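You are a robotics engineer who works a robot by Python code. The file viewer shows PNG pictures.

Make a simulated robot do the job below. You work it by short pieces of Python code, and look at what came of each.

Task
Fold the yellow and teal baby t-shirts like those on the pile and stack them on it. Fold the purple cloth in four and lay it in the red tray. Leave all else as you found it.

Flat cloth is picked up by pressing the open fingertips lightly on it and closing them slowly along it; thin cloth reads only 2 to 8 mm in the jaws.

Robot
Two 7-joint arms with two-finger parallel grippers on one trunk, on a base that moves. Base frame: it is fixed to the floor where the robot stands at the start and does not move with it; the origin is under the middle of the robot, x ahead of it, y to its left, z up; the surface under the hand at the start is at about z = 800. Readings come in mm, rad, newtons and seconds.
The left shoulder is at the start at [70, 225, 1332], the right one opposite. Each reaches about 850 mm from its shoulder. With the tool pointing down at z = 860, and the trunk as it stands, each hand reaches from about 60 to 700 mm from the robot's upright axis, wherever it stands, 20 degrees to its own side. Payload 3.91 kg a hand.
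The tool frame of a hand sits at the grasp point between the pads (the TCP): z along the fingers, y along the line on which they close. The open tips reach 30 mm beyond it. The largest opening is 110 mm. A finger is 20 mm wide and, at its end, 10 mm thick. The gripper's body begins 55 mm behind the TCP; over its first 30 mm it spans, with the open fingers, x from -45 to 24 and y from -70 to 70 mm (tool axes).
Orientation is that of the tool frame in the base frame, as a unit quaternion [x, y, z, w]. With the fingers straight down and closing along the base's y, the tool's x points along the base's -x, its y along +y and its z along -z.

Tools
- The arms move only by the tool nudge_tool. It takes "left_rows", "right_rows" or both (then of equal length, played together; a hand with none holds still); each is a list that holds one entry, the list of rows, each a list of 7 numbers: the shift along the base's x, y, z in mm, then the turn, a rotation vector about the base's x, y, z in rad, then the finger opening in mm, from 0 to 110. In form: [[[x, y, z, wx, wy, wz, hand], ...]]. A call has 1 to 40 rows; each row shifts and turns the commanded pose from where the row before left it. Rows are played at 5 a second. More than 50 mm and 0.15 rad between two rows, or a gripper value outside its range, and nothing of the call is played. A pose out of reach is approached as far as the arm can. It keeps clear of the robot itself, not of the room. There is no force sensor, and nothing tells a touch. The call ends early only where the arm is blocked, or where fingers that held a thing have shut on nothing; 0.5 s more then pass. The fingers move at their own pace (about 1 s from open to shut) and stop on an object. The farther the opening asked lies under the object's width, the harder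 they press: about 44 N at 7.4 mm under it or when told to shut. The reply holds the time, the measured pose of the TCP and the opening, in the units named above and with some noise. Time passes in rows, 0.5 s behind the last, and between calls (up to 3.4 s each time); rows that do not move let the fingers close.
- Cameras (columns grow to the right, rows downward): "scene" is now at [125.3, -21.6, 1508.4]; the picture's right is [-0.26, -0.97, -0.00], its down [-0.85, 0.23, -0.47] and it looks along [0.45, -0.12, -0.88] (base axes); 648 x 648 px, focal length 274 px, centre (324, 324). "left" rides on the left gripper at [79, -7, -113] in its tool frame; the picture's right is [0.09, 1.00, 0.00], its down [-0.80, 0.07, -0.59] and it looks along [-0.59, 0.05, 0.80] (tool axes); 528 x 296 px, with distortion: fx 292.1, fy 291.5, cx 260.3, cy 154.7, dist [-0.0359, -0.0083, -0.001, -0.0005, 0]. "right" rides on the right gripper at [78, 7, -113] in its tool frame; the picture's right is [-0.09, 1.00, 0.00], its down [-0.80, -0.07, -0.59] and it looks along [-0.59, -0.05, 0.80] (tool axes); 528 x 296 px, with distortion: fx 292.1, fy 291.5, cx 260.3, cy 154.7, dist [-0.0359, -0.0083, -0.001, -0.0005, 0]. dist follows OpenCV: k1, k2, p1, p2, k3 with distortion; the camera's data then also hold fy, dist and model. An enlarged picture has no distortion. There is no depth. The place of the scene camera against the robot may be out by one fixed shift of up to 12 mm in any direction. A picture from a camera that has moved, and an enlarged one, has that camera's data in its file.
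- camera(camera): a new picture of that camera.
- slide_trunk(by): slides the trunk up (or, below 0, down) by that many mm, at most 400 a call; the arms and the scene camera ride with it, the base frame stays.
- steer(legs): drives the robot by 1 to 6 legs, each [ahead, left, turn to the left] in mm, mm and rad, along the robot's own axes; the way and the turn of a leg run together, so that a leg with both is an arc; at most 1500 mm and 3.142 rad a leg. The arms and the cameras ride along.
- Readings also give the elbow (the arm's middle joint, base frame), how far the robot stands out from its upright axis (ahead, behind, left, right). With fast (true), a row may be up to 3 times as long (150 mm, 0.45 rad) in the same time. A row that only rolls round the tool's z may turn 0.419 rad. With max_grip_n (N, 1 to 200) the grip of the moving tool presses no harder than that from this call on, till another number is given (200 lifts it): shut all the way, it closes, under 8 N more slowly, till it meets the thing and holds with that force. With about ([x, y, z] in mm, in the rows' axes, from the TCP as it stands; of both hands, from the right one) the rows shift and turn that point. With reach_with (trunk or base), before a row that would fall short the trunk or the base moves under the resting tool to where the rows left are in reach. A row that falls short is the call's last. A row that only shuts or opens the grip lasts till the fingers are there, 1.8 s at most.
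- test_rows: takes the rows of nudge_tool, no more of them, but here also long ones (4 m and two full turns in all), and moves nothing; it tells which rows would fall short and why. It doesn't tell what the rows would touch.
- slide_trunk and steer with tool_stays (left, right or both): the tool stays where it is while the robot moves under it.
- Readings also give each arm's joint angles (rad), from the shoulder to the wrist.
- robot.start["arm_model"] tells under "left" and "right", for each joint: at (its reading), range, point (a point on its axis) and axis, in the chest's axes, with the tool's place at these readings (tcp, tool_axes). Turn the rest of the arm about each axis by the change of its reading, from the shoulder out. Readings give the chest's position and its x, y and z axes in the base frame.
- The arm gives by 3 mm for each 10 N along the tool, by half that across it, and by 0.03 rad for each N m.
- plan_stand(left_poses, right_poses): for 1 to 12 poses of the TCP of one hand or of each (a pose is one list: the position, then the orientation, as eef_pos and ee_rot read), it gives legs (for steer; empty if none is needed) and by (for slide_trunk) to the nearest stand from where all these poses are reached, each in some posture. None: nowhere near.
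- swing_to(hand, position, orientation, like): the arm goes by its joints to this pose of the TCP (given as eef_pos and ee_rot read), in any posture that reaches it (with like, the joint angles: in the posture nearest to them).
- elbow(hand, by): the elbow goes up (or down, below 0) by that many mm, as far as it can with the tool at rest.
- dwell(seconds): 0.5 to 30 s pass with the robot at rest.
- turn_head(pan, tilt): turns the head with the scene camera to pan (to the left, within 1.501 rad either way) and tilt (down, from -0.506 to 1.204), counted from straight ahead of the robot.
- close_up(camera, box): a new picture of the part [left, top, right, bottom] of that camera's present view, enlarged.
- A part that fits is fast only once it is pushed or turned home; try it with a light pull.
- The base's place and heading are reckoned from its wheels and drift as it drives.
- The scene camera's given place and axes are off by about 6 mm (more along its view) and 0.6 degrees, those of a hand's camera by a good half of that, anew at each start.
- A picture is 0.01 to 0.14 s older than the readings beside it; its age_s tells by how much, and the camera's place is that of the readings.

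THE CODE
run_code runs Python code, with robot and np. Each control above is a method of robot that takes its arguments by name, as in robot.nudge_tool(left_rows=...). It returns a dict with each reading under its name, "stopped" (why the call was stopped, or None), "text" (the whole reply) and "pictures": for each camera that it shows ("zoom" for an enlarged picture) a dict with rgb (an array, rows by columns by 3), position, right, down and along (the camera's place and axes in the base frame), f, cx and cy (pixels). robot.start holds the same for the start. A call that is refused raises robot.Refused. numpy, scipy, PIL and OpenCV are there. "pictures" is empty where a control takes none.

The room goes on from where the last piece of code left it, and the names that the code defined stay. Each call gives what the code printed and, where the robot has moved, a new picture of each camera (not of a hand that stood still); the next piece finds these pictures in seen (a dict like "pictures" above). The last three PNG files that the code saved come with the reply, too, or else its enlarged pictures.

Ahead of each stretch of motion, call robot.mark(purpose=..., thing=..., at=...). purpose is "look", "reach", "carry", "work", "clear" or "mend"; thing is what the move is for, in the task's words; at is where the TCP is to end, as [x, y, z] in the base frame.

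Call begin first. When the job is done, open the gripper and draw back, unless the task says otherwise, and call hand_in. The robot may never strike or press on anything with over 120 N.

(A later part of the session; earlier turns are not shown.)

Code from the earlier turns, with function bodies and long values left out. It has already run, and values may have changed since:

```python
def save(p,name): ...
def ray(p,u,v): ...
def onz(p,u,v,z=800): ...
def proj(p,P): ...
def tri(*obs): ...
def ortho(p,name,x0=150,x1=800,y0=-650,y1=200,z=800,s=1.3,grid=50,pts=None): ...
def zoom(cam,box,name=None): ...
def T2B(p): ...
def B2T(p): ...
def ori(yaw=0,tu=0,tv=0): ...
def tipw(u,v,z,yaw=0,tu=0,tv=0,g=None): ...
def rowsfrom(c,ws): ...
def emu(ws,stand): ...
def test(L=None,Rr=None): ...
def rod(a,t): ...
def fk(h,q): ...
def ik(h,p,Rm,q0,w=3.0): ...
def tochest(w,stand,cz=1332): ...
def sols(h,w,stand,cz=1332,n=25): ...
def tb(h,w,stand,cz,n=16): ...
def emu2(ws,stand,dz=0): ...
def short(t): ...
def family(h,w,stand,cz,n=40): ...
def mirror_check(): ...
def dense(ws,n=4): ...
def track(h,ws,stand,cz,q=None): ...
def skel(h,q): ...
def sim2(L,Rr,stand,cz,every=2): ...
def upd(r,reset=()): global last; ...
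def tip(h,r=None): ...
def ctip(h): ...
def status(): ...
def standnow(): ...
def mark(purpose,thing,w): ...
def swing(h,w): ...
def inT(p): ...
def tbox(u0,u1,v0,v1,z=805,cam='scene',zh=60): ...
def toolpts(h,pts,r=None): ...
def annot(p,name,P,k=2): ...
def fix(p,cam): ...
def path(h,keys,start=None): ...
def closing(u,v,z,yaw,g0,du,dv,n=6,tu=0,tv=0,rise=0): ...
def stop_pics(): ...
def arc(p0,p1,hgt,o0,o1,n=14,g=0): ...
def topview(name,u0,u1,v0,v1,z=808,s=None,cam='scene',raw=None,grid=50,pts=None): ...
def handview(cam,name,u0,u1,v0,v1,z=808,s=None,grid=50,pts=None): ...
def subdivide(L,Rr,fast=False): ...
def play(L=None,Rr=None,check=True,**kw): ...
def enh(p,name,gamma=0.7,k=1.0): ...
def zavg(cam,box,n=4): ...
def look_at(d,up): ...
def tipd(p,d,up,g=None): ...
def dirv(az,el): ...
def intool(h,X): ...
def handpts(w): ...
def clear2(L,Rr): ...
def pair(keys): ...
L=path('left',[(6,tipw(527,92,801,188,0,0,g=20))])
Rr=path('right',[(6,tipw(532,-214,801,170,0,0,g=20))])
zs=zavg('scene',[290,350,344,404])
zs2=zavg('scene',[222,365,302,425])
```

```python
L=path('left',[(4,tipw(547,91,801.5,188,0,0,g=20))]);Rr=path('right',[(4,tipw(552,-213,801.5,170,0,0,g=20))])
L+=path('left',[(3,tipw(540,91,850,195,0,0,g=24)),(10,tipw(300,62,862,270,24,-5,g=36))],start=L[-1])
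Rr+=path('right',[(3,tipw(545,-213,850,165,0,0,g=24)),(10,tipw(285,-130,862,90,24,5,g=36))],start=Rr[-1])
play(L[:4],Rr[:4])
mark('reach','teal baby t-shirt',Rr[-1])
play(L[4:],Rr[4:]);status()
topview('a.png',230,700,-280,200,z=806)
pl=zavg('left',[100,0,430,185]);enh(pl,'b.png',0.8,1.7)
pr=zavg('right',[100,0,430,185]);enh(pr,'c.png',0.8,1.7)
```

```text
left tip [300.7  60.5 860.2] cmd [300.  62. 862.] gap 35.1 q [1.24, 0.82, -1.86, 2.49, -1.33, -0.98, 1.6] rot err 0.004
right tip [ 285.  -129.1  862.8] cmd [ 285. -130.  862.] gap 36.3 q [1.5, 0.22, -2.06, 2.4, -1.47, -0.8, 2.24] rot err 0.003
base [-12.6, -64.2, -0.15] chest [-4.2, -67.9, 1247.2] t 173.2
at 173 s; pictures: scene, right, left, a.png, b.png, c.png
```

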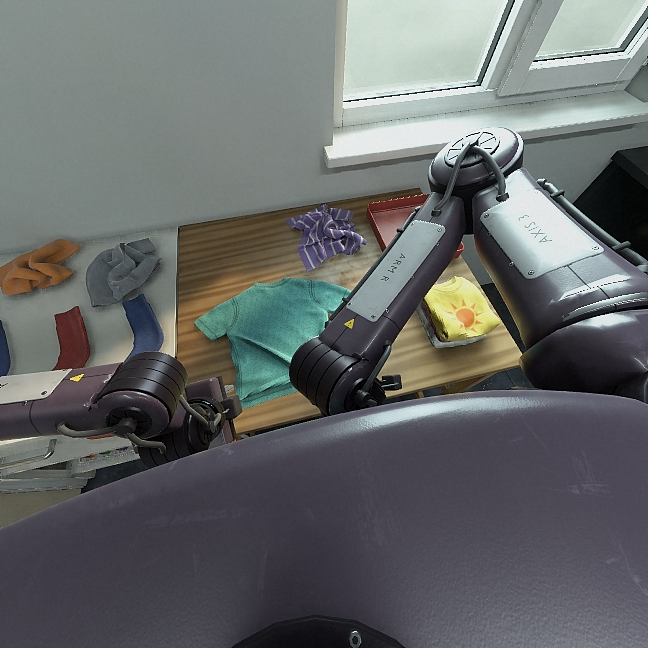

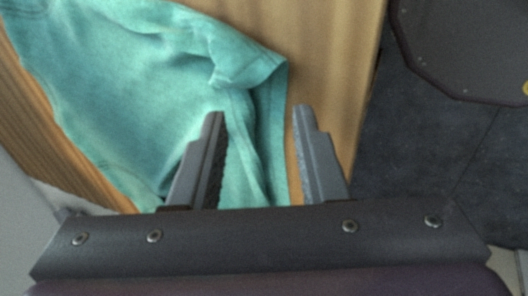

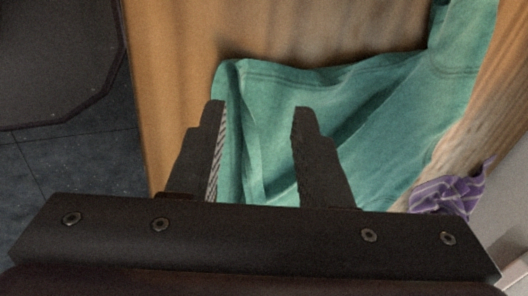

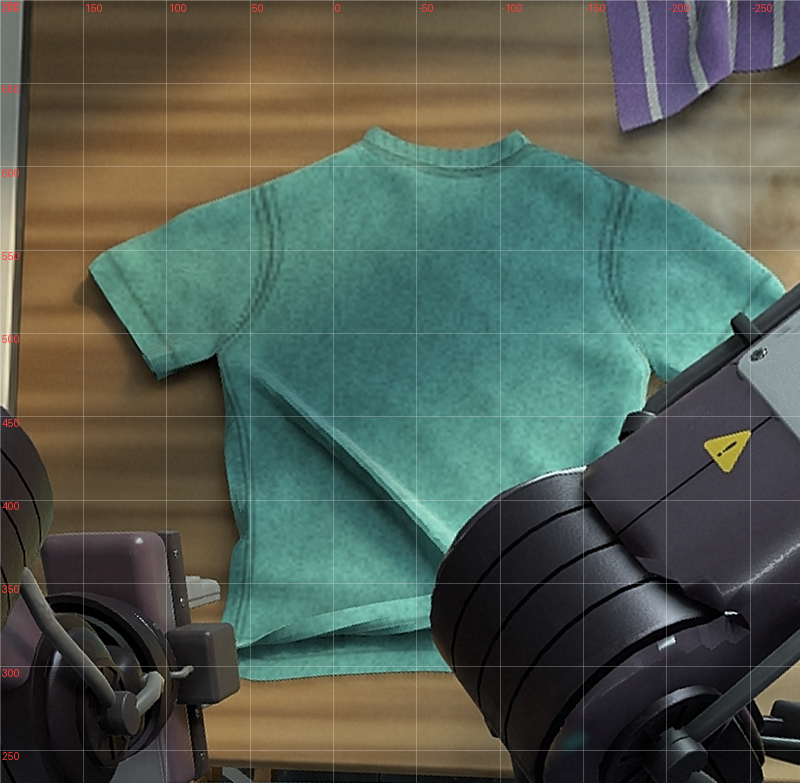

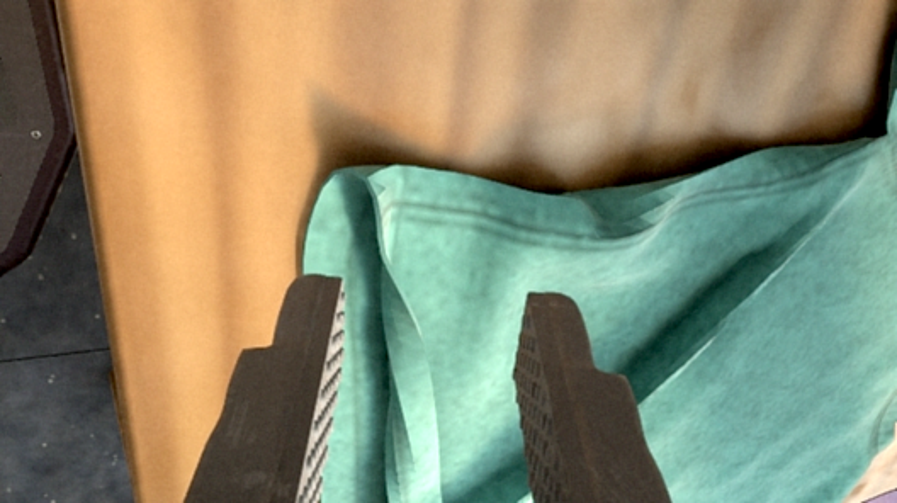

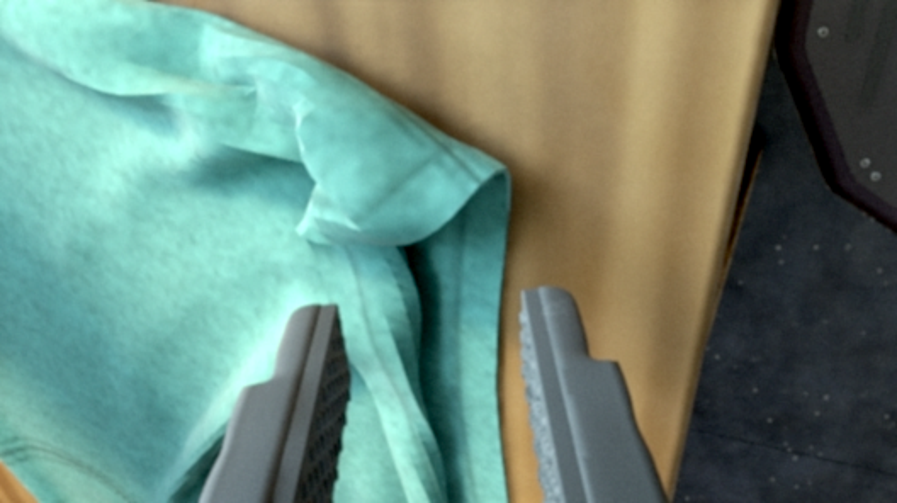

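```python
zs=zavg('scene',[222,360,282,420]);enh(zs,'a.png',0.8,1.2)
k=1.7
print('R corner',onz(pr,508/k,175/k,806),'front edge',onz(pr,500/k,300/k,803),'R side',onz(pr,400/k,105/k,810),'top edge',onz(pr,440/k,230/k,822))
for z in (812,822): print(z,'L seam end',onz(pl,388/k,208/k,z),'wall',onz(pl,372/k,178/k,z),'seam2',onz(pl,500/k,222/k,z))
print('front edge',onz(pl,304/k,250/k,803),onz(pl,335/k,172/k,805))
```

```text
R corner [ 289.2 -136.8  806. ] front edge [294.5 -96.8 803. ] R side [ 315.1 -154.6  810. ] top edge [ 302.1 -128.5  822. ]
812 L seam end [308.8  62.9 812. ] wall [304.   71.2 812. ] seam2 [342.1  55.6 812. ]
822 L seam end [304.6  68.2 822. ] wall [300.1  76.  822. ] seam2 [335.9  61.3 822. ]
front edge [289.7  48.4 803. ] [297.   70.1 805. ]
at 173 s; pictures: a.png
```

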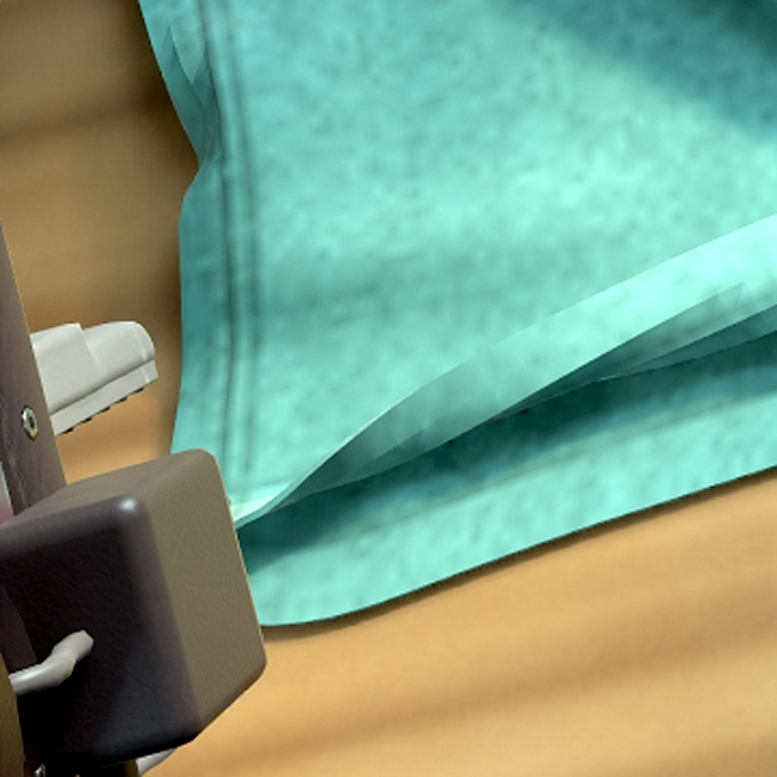

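```python
th=24;s_=np.sin(np.radians(th));c_=np.cos(np.radians(th))
L=path('left',[(4,tipw(305,55,828,270,th,0,g=34)),(3,tipw(312,55,808+17*s_,270,th,0,g=34))])
L+=[tipw(312+8*min(1,(i+1)/4),55,808+max(g,3)/2*s_,270,th,0,g=g) for i,g in enumerate([28,21,14,7,0,0,0])]
Rr=path('right',[(4,tipw(296,-136,828,104,th,6,g=36)),(3,tipw(302,-134,805+18*s_,104,th,6,g=36))])
Rr+=[tipw(302+7*min(1,(i+1)/4),-133,805+max(g,4)/2*s_,104,th,6,g=g) for i,g in enumerate([29,22,15,8,0,0,0])]
play(L,Rr);status()
pl=zavg('left',[160,20,360,160]);enh(pl,'b.png',0.8,1.4)
pr=zavg('right',[160,20,360,160]);enh(pr,'c.png',0.8,1.4)
```

```text
left tip [321.   53.2 807.7] cmd [320.   55.  808.6] gap 1.9 q [1.32, 0.61, -2.08, 2.28, -1.21, -1.0, 1.63] rot err 0.007
right tip [ 308.8 -133.1  806.7] cmd [ 309.  -133.   805.8] gap 1.9 q [1.51, 0.28, -2.26, 2.25, -1.03, -0.9, 1.61] rot err 0.004
base [-12.6, -64.2, -0.15] chest [-4.2, -68.6, 1246.9] t 176.4
at 177 s; pictures: scene, right, left, b.png, c.png
```

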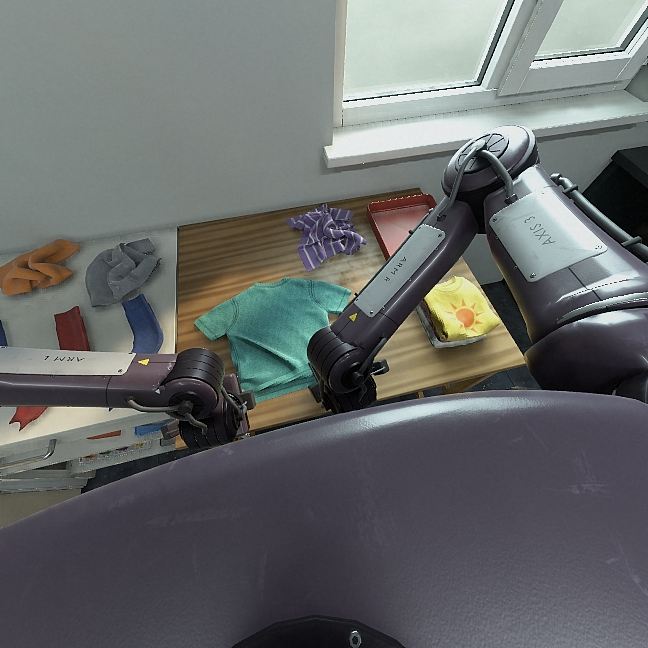

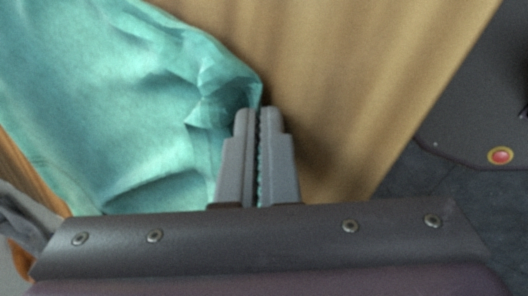

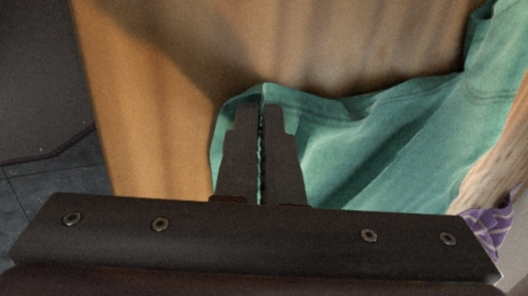

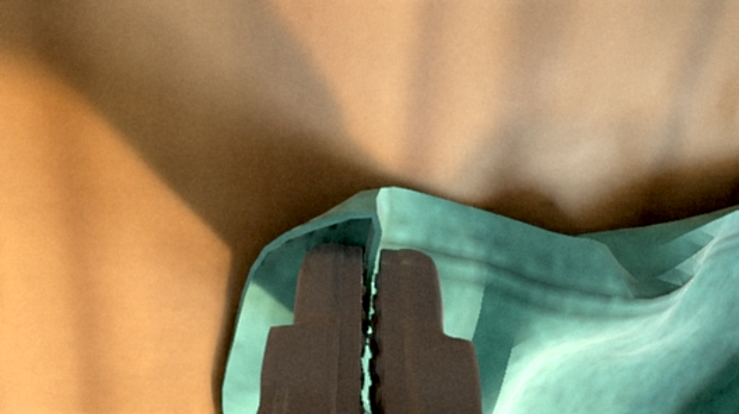

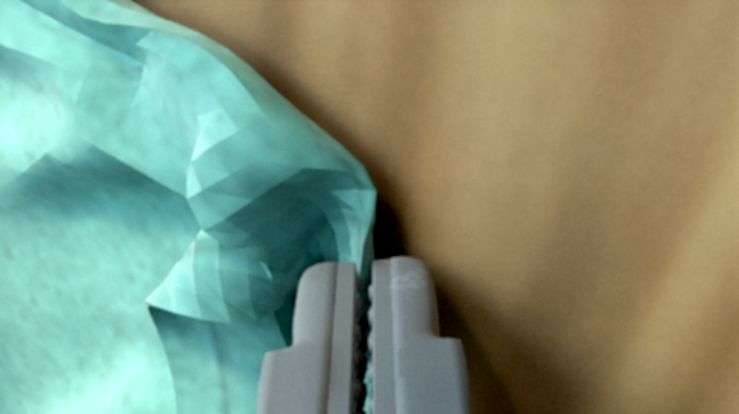

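```python
L=path('left',[(4,tipw(318,58,850,270,22,-3,g=0)),(7,tipw(296,60,835,270,24,-8,g=0))])
Rr=path('right',[(4,tipw(312,-150,850,96,22,6,g=0)),(7,tipw(296,-176,835,90,24,8,g=0))])
mark('work','teal baby t-shirt',Rr[-1])
play(L,Rr);status()
topview('a.png',230,700,-280,200,z=806,raw='b.png')
```

```text
left tip [296.7  58.  834.7] cmd [296.  60. 835.] gap 1.9 q [1.38, 0.92, -2.17, 2.46, -0.78, -1.01, 1.18] rot err 0.006
right tip [ 295.3 -176.3  836.1] cmd [ 296. -176.  835.] gap 1.9 q [1.48, 0.68, -2.22, 2.43, -0.92, -0.98, 1.49] rot err 0.008
base [-12.6, -64.2, -0.15] chest [-4.8, -68.8, 1247.3] t 179.4
at 179 s; pictures: scene, right, left, b.png, a.png
```

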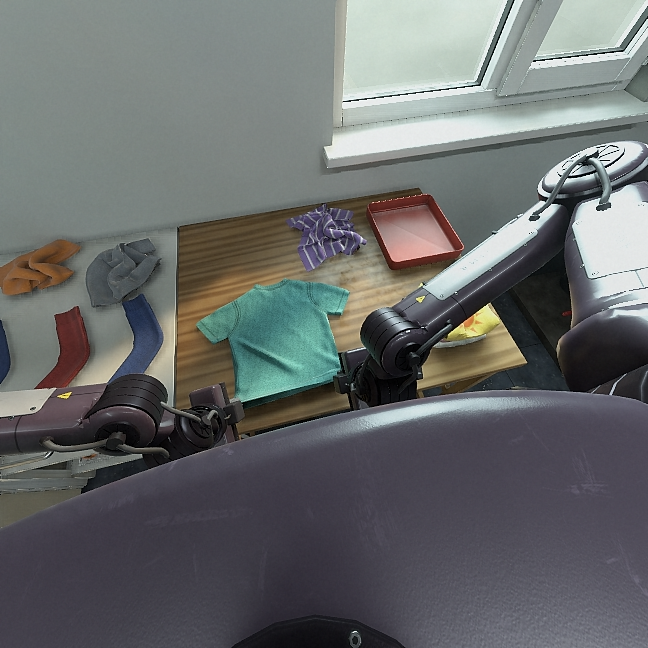

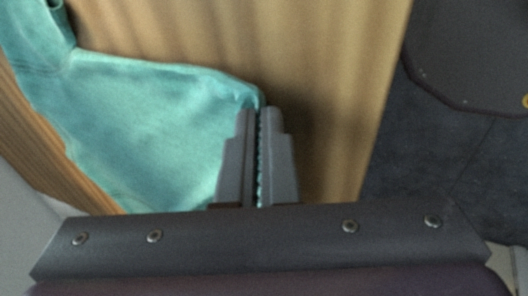

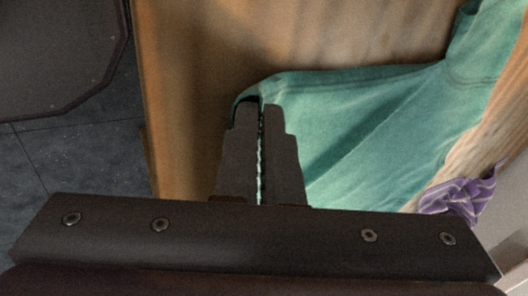

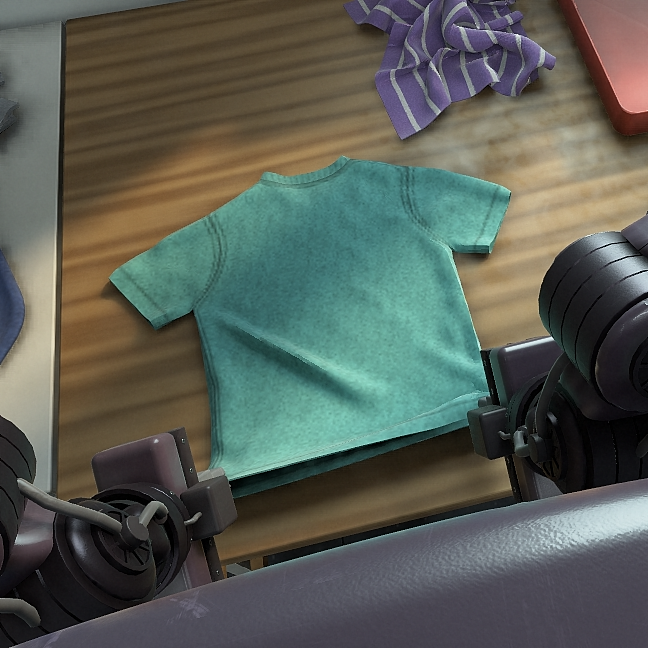

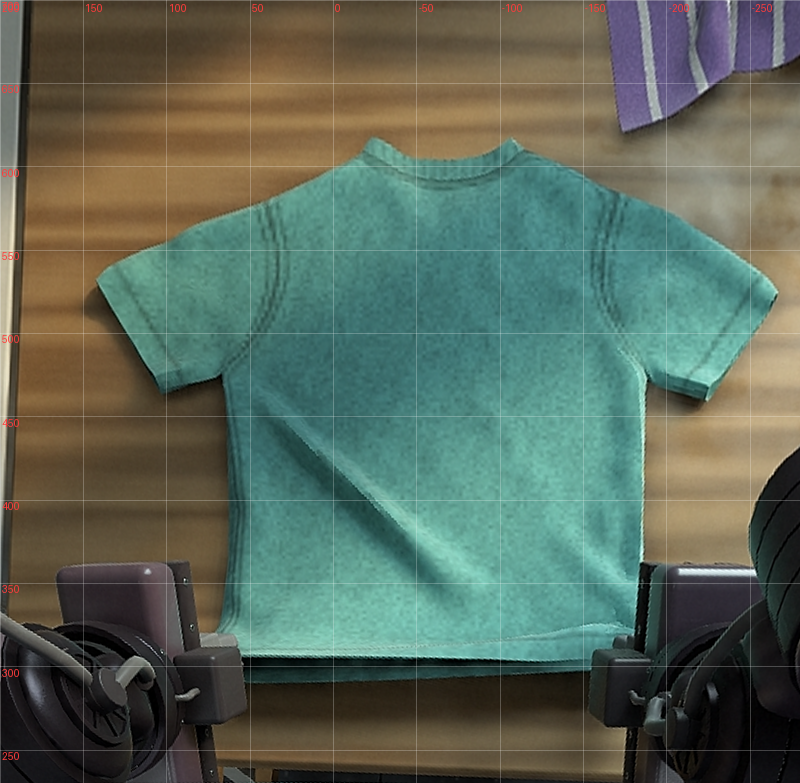

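```python
L=path('left',[(4,tipw(292,69,812,270,24,-5,g=0)),(3,tipw(286,69,814,270,18,-4,g=20)),(5,tipw(256,69,811,268,6,0,g=22)),(3,tipw(266,80,860,258,3,0,g=26))])
Rr=path('right',[(4,tipw(292,-170,812,90,24,5,g=0)),(3,tipw(286,-170,814,90,18,4,g=20)),(5,tipw(256,-170,811,92,6,0,g=22)),(3,tipw(262,-170,860,102,3,0,g=26))])
mark('clear','teal baby t-shirt',L[-1])
L+=path('left',[(7,tipw(510,108,865,212,0,0,g=30))],start=L[-1])
Rr+=path('right',[(4,tipw(270,-165,875,135,0,0,g=28))],start=Rr[-1])
play(L,Rr);status()
topview('a.png',230,700,-280,200,z=806,raw='b.png')
```

```text
left tip [511.6 106.2 864.4] cmd [510. 108. 865.] gap 28.9 q [1.67, 0.6, -2.01, 1.57, -1.18, 0.09, -0.03] rot err 0.008
right tip [ 269.4 -165.1  875.7] cmd [ 270. -165.  875.] gap 27.4 q [1.65, 0.51, -1.98, 2.36, -1.25, -0.21, 1.01] rot err 0.005
base [-12.6, -64.2, -0.15] chest [-3.3, -68.9, 1247.4] t 184.4
at 184 s; pictures: scene, right, left, b.png, a.png
```

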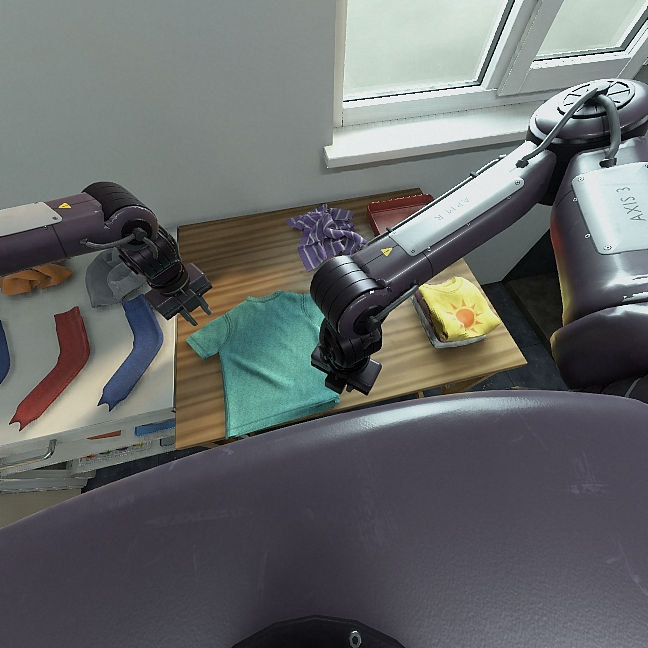

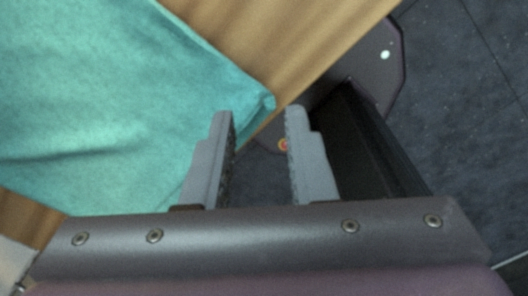

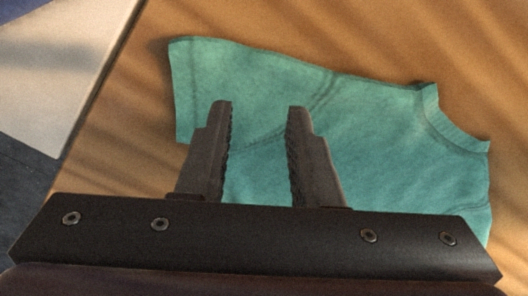

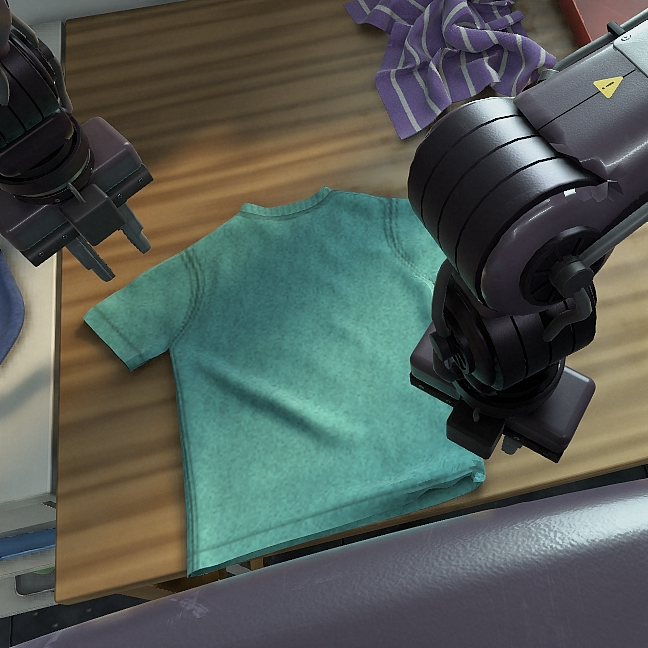

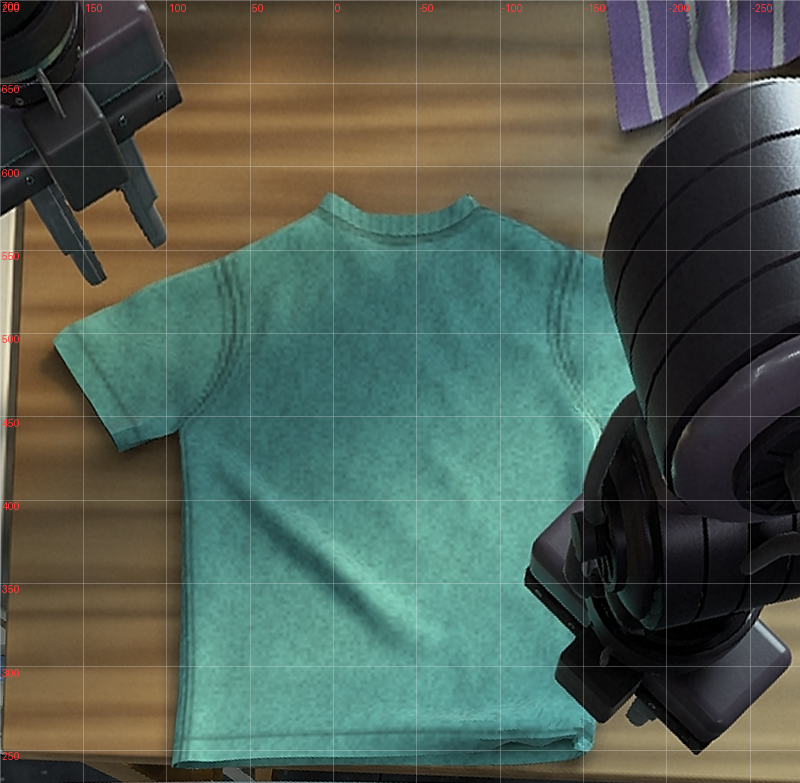

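```python
pl=fix(robot.camera(camera='left')['pictures']['left'],'left')
print('cuff up',onz(pl,168,42,808),'cuff low',onz(pl,176,141,808),'collar',onz(pl,436,83,806),onz(pl,490,141,806))
pr=fix(robot.camera(camera='right')['pictures']['right'],'right')
print('hemR',onz(pr,275,103,808),'side',onz(pr,165,2,804))
Rr=path('right',[(10,tipw(266,70,840,180,0,0,g=28)),(3,tipw(266,75,801,180,0,0,g=28))]);Rr+=arc((266,63,803),(266,12,815),22,(180,0,0),(180,0,24),n=10)
L=path('left',[(10,tipw(474,132,840,212,0,0,g=30)),(3,tipw(474,132,801,212,0,0,g=30))]);L+=arc((480,122,803),(480,-46,816),68,(212,0,0),(148,8,12),n=10)
print(short(test(L,Rr)))
```

```text
cuff up [496. 170. 808.] cuff low [428.4 128.8 808. ] collar [587.2   1.9 806. ] [586.4 -81.6 806. ]
hemR [ 246.3 -154.2  808. ] side [ 350.  -161.4  804. ]
every row is in reach
at 184 s; pictures: scene
```

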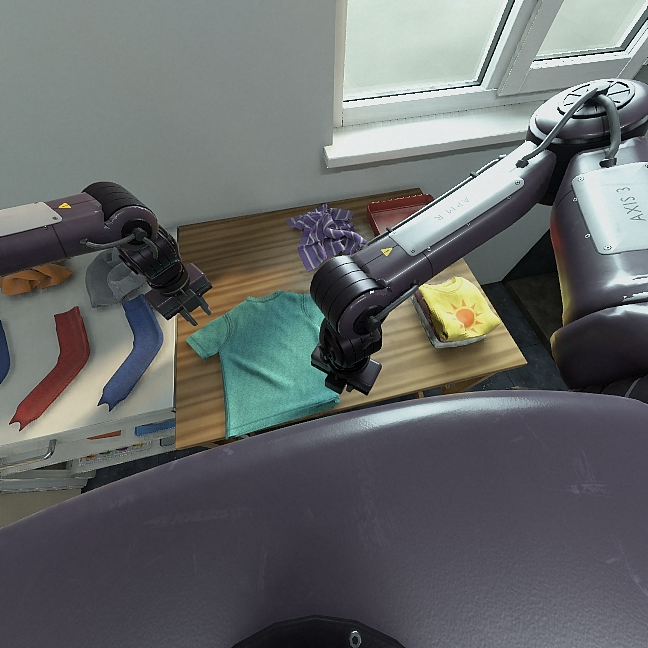

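```python
Rr=path('right',[(8,tipw(268,70,845,180,0,0,g=26)),(2,tipw(268,78,815,180,0,0,g=26)),(2,tipw(268,78,801,180,0,0,g=26))])
L=path('left',[(8,tipw(474,134,835,211,0,0,g=25)),(2,tipw(470,136.5,815,211,0,0,g=25)),(2,tipw(470,136.5,801,211,0,0,g=25))])
print(clear2(L,Rr))
mark('reach','teal baby t-shirt',L[-1])
play(L,Rr);status()
```

```text
[297, 283, 264, 242, 213, 180, 156, 142, 139, 137, 137, 137]
left tip [471.1 134.6 802.5] cmd [470.  136.5 801. ] gap 24.4 q [1.58, 0.69, -2.09, 1.66, -1.06, -0.04, -0.06] rot err 0.006
right tip [266.7  77.9 802.6] cmd [268.  78. 801.] gap 26.3 q [1.46, -0.36, -2.0, 1.53, -1.19, -0.09, 0.31] rot err 0.007
base [-12.6, -64.2, -0.15] chest [-4.3, -67.0, 1247.7] t 187.9
at 188 s; pictures: scene, right, left
```

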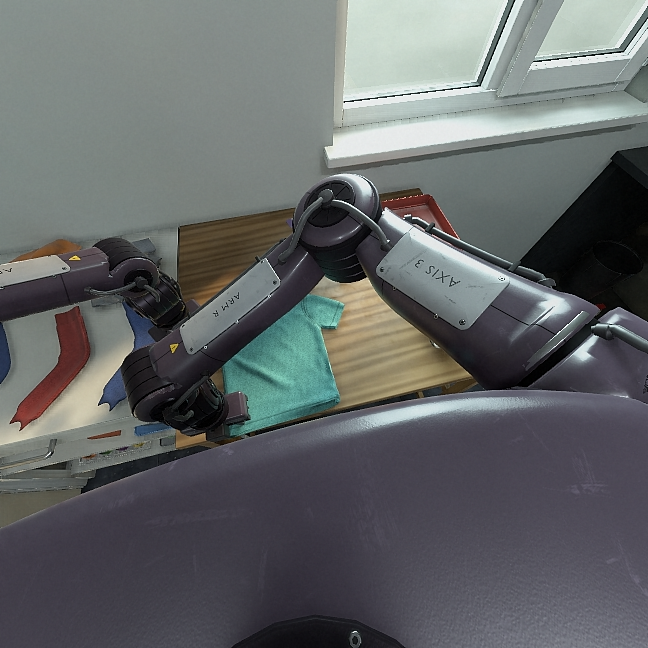

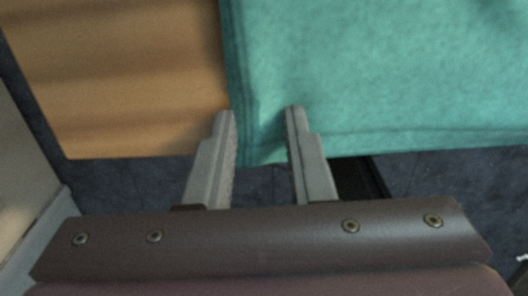

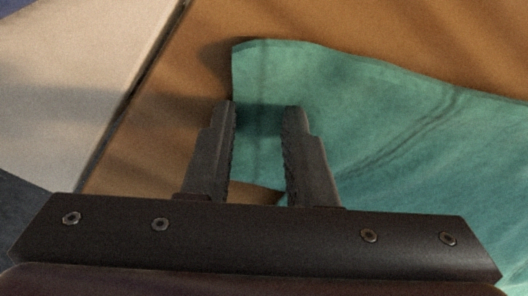

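```python
play(closing(470,136.5,801,211,25,5.5,-9,n=5),closing(268,78,801,180,26,0,-12,n=5));status()
pl=zavg('left',[160,20,360,160]);enh(pl,'b.png',0.8,1.2)
pr=zavg('right',[160,20,360,160]);enh(pr,'c.png',0.8,1.2)
```

```text
left tip [476.5 127.4 802.7] cmd [475.5 127.5 801. ] gap 3.0 q [1.57, 0.66, -2.08, 1.63, -1.06, -0.03, -0.05] rot err 0.009
right tip [266.5  66.5 802.8] cmd [268.  66. 801.] gap 2.2 q [1.46, -0.32, -2.0, 1.58, -1.18, -0.11, 0.32] rot err 0.004
base [-12.6, -64.2, -0.15] chest [-4.3, -66.7, 1247.7] t 189.4
at 189 s; pictures: scene, right, left, b.png, c.png
```

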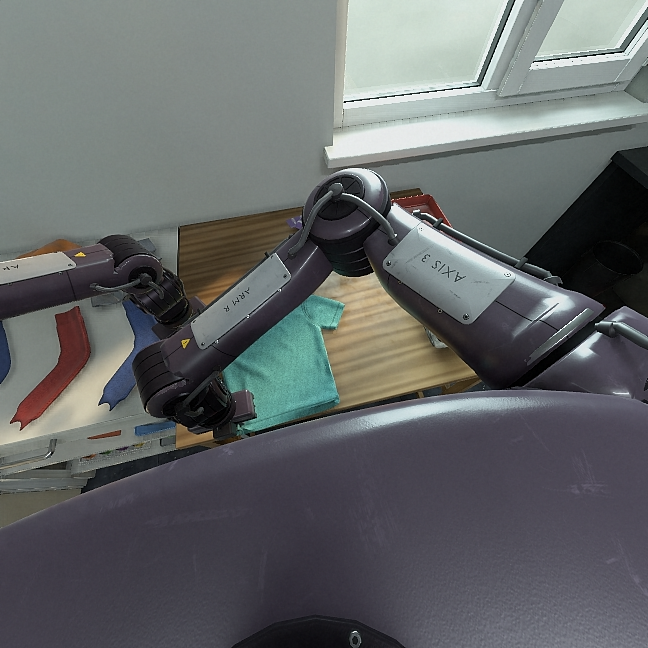

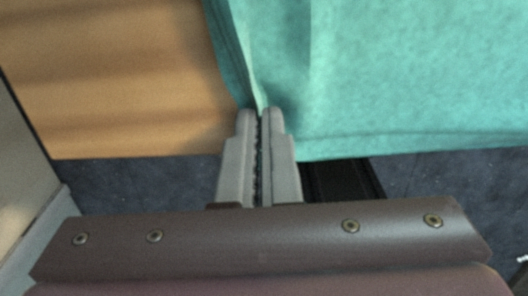

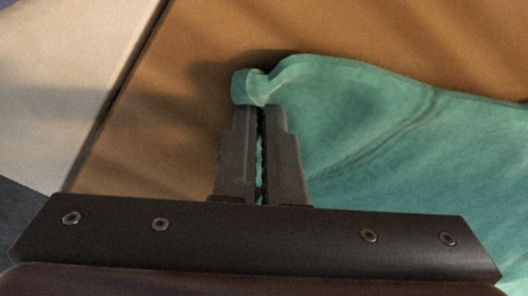

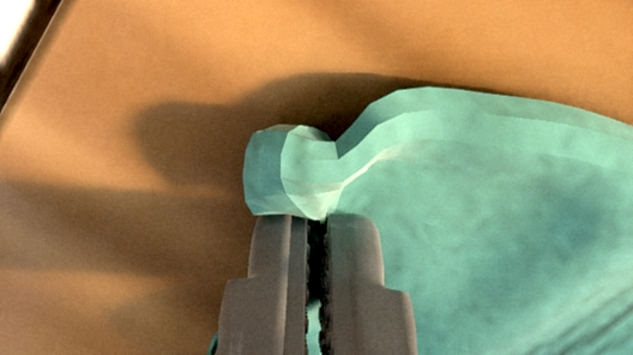

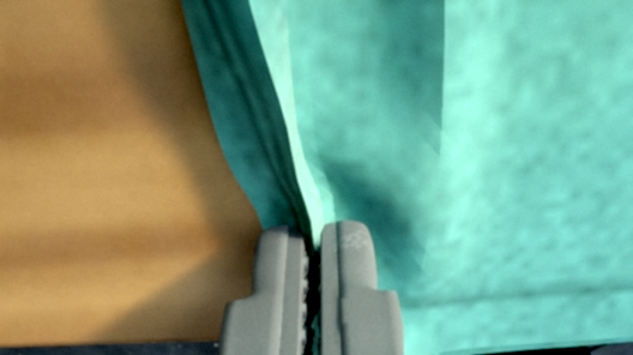

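```python
L=arc((476,127.5,803),(477,-51,816),70,(211,0,0),(149,3,12),n=15)
Rr=arc((268,66,803),(269,11,814),22,(180,0,0),(180,0,24),n=15)
print(min(clear2(L,Rr)))
mark('work','teal baby t-shirt',L[-1])
play(L,Rr);status()
topview('a.png',220,660,-280,140,z=808)
```

```text
126
left tip [477.9 -53.7 815. ] cmd [477. -51. 816.] gap 2.6 q [1.61, -0.08, -2.17, 1.31, -1.2, 0.1, -0.7] rot err 0.004
right tip [268.6  10.4 814.9] cmd [269.  11. 814.] gap 2.2 q [1.43, 0.26, -2.08, 2.05, -0.68, -0.4, -0.02] rot err 0.006
base [-12.6, -64.2, -0.15] chest [-3.4, -69.7, 1252.4] t 193.4
at 193 s; pictures: scene, right, left, a.png
```

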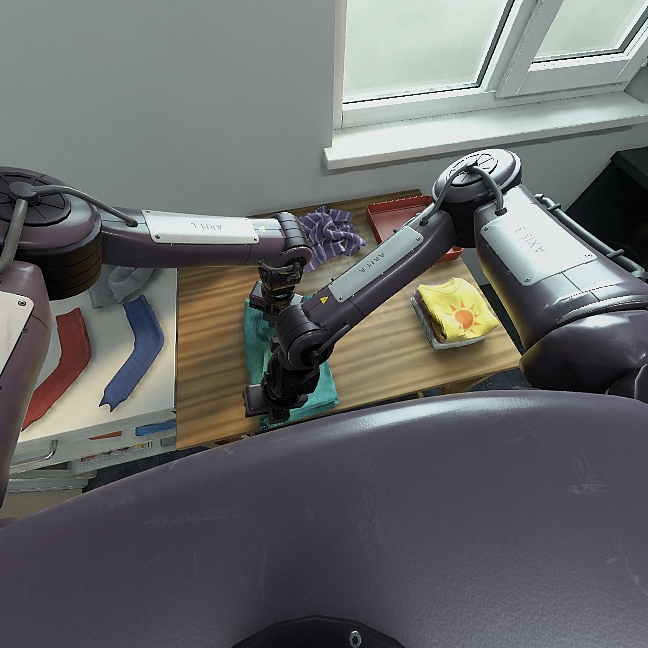

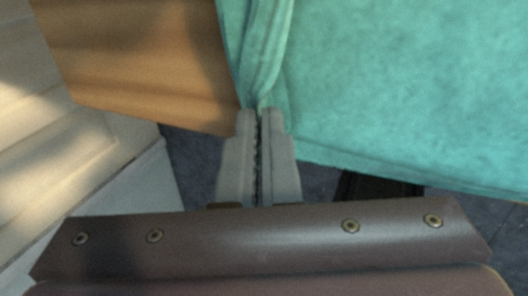

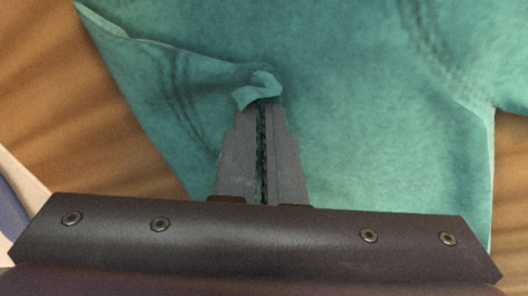

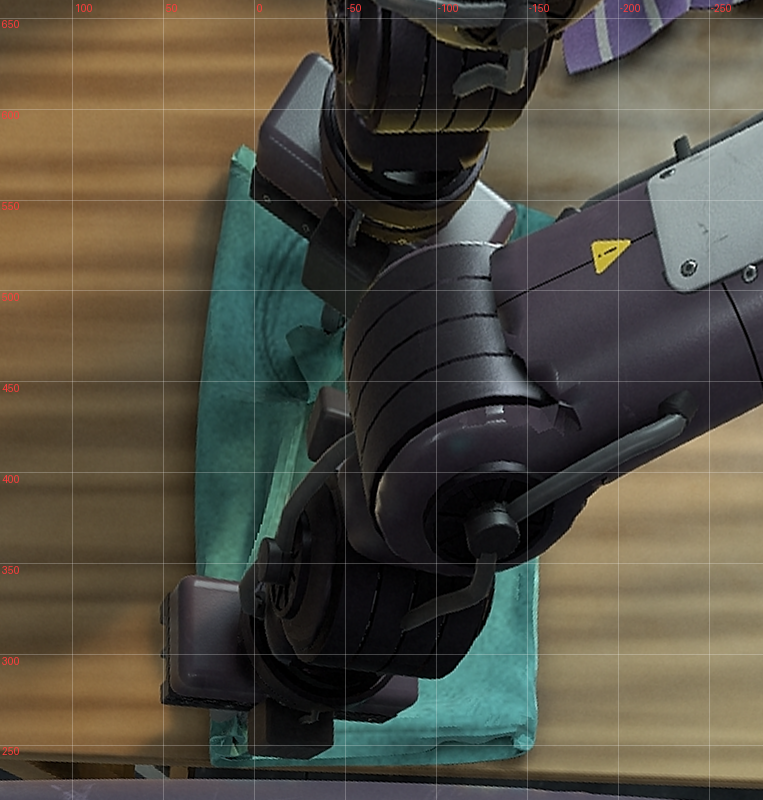

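```python
L=path('left',[(3,tipw(480,-38,828,149,3,12,g=0)),(2,tipw(483,-36,816,149,3,12,g=0))])
Rr=path('right',[(3,tipw(269,27,822,180,0,24,g=0)),(2,tipw(269,27,814,180,0,24,g=0))])
play(L,Rr);status()
topview('a.png',220,660,-280,140,z=808)
```

```text
left tip [484.  -37.9 814.8] cmd [483. -36. 816.] gap 2.6 q [1.62, -0.04, -2.18, 1.33, -1.19, 0.1, -0.72] rot err 0.006
right tip [268.8  26.3 814.9] cmd [269.  27. 814.] gap 2.2 q [1.41, 0.21, -2.06, 2.01, -0.7, -0.4, 0.01] rot err 0.005
base [-12.6, -64.2, -0.15] chest [-3.1, -69.6, 1252.4] t 194.7
at 195 s; pictures: scene, right, left, a.png
```

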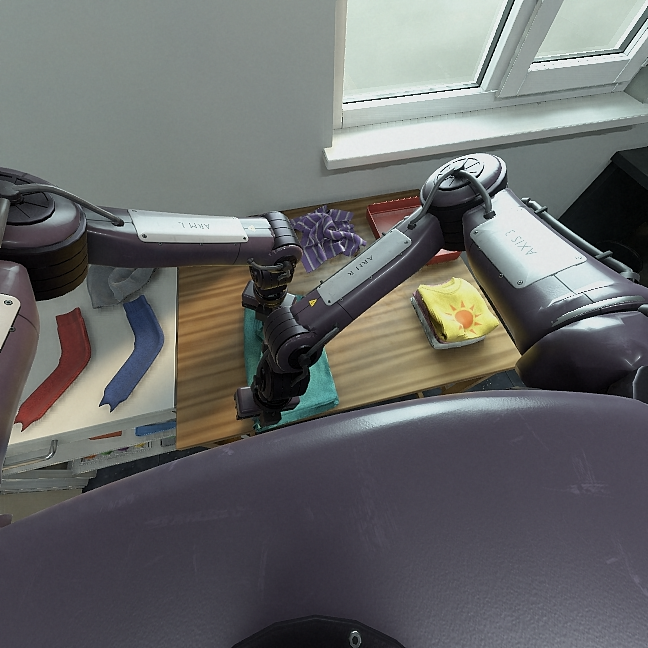

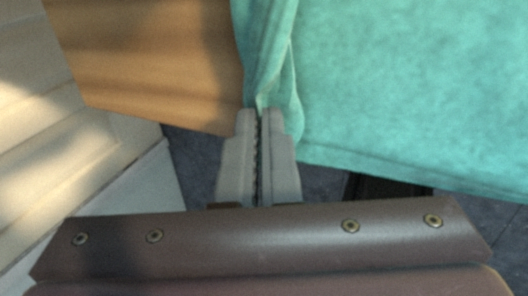

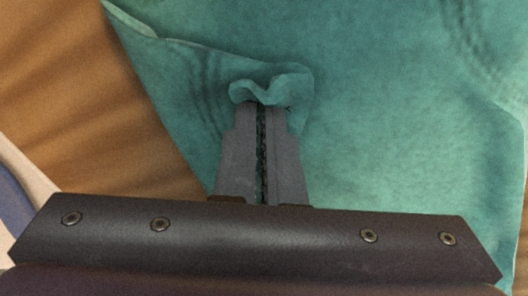

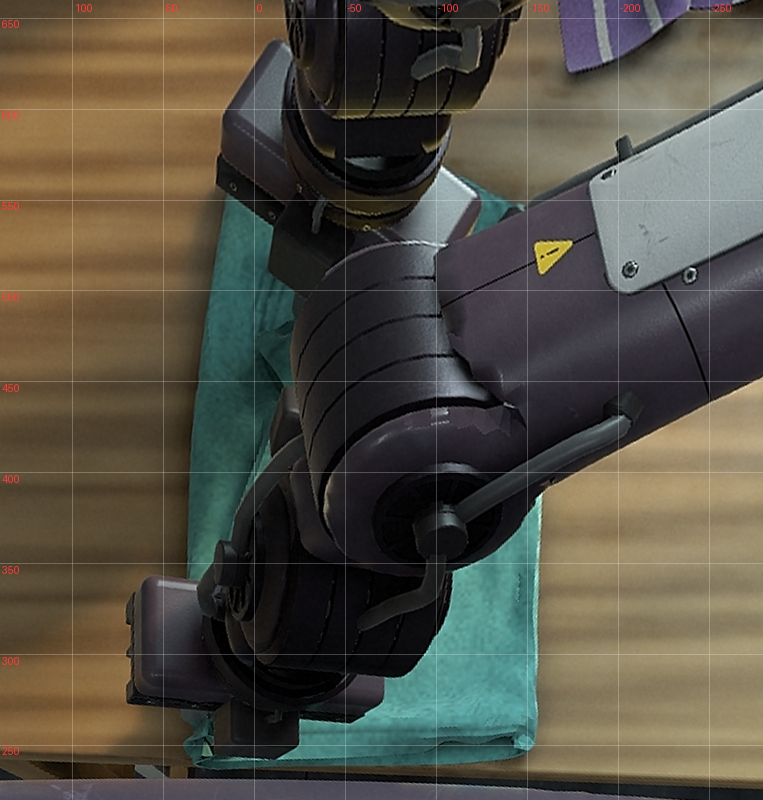

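```python
L=path('left',[(3,tipw(477,-46,816,149,3,10,g=24)),(7,tipw(450,-92,815,149,2,2,g=24)),(3,tipw(452,-92,865,152,0,0,g=26))])
Rr=path('right',[(3,tipw(268,17,816,180,0,14,g=24)),(7,tipw(268,-32,816,180,0,2,g=24)),(3,tipw(268,-60,865,175,0,0,g=26))])
n=len(L)
L+=path('left',[(5,tipw(420,-30,875,165,0,0,g=26)),(9,tipw(272,-125,850,180,0,0,g=26))],start=L[-1])
Rr+=path('right',[(5,tipw(300,-220,880,160,0,0,g=26)),(7,tipw(478,-212,850,149,0,0,g=25))],start=Rr[-1]);Rr+=[Rr[-1]]*2
print(clear2(L,Rr))
mark('clear','teal baby t-shirt',L[n-1]);play(L[:n],Rr[:n])
mark('reach','teal baby t-shirt',Rr[-1]);play(L[n:],Rr[n:]);status()
topview('a.png',220,660,-280,140,z=808)
handview('left','b.png',220,450,-230,70,z=806);handview('right','c.png',380,640,-290,70,z=808)
```

```text
[134, 135, 135, 134, 132, 129, 126, 123, 119, 116, 112, 109, 110, 100, 84, 109, 125, 131, 115, 88, 77, 102, 109, 134, 146, 152, 155]
left tip [ 273.4 -127.7  849.3] cmd [ 272. -125.  850.] gap 26.6 q [1.54, -0.04, -1.94, 1.91, -1.22, -0.15, 0.37] rot err 0.007
right tip [ 477.6 -212.9  849.9] cmd [ 478. -212.  850.] gap 24.1 q [1.64, 0.53, -2.04, 1.66, -1.14, 0.02, 0.08] rot err 0.007
base [-12.6, -64.2, -0.15] chest [-3.5, -70.6, 1257.4] t 202.0
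at 202 s; pictures: scene, right, left, a.png, b.png, c.png
```

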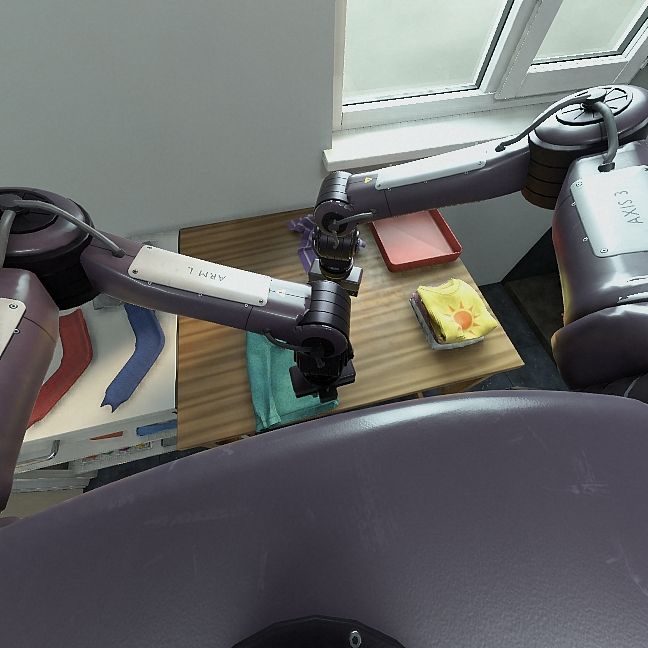

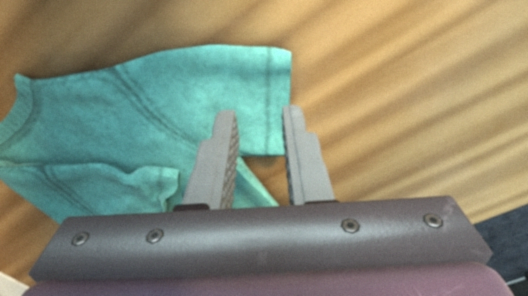

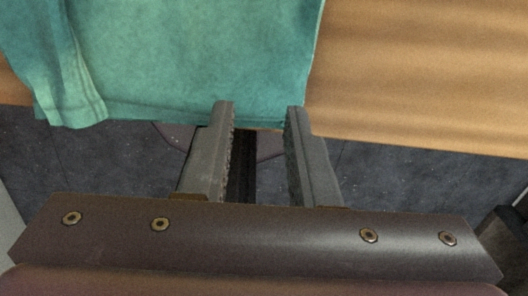

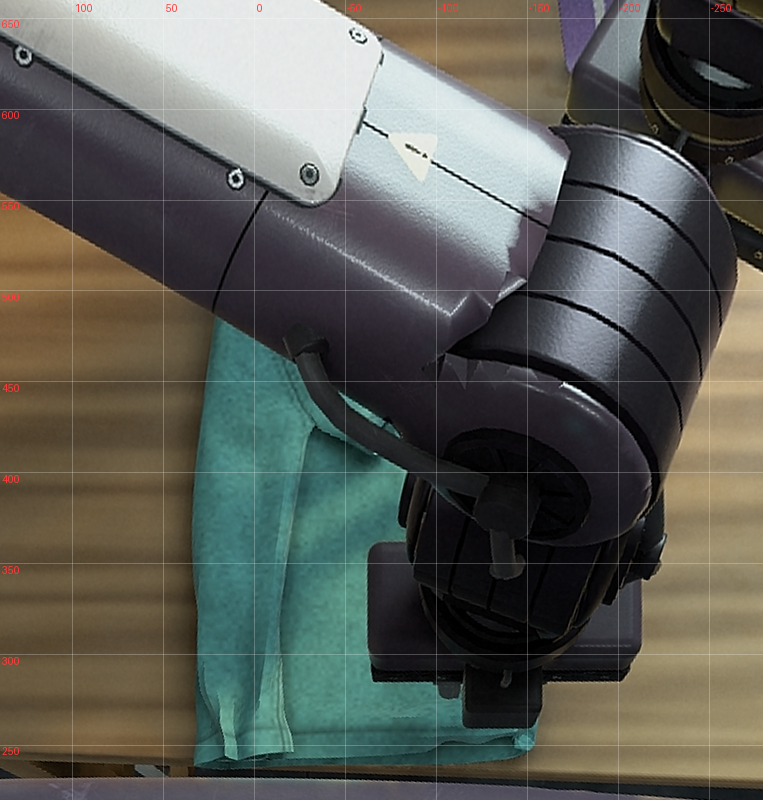

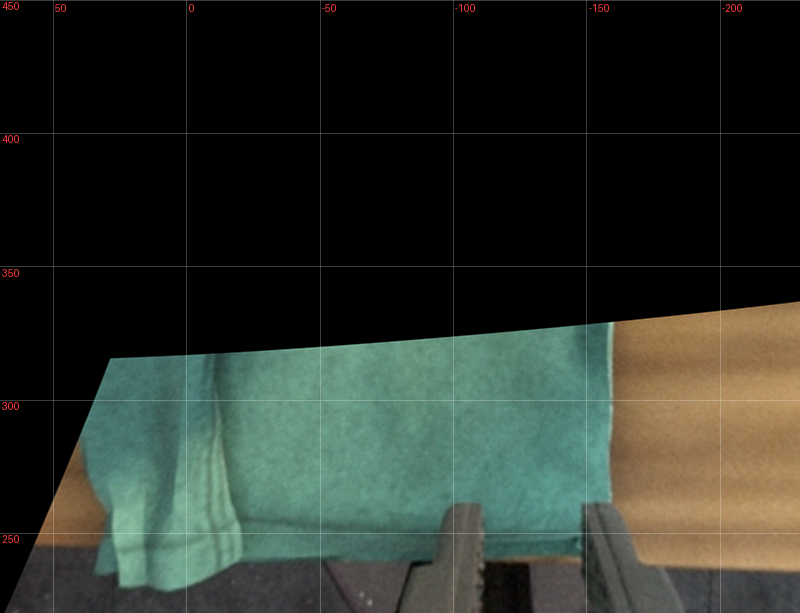

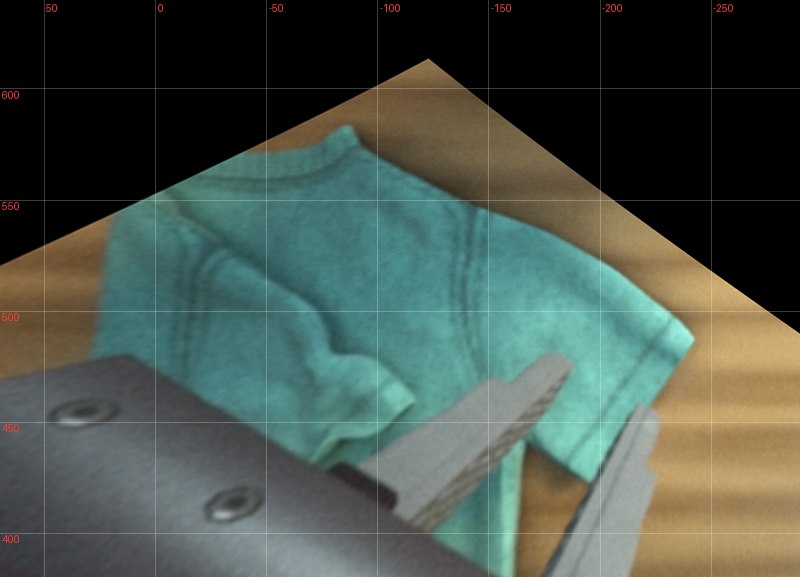

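```python
Rr=path('right',[(4,tipw(464.5,-205.5,815,144,0,0,g=26)),(2,tipw(464.5,-205.5,801,144,0,0,g=26))])+closing(464.5,-205.5,801,144,26,6.5,9,n=5)
L=path('left',[(4,tipw(266,-142,815,180,0,0,g=27)),(2,tipw(266,-142,801,180,0,0,g=27))])+closing(266,-142,801,180,27,0,12,n=5)
print(min(clear2(L,Rr)))
play(L,Rr);status()
```

```text
136
left tip [ 267.2 -133.   802.4] cmd [ 266. -130.  801.] gap 2.2 q [1.45, -0.09, -2.04, 1.81, -1.15, -0.23, 0.32] rot err 0.003
right tip [ 471.5 -197.5  802.8] cmd [ 471.  -196.5  801. ] gap 3.0 q [1.52, 0.46, -2.04, 1.57, -1.08, -0.04, 0.15] rot err 0.005
base [-12.6, -64.2, -0.15] chest [-4.6, -70.6, 1257.6] t 204.6
at 205 s; pictures: scene, right, left
```

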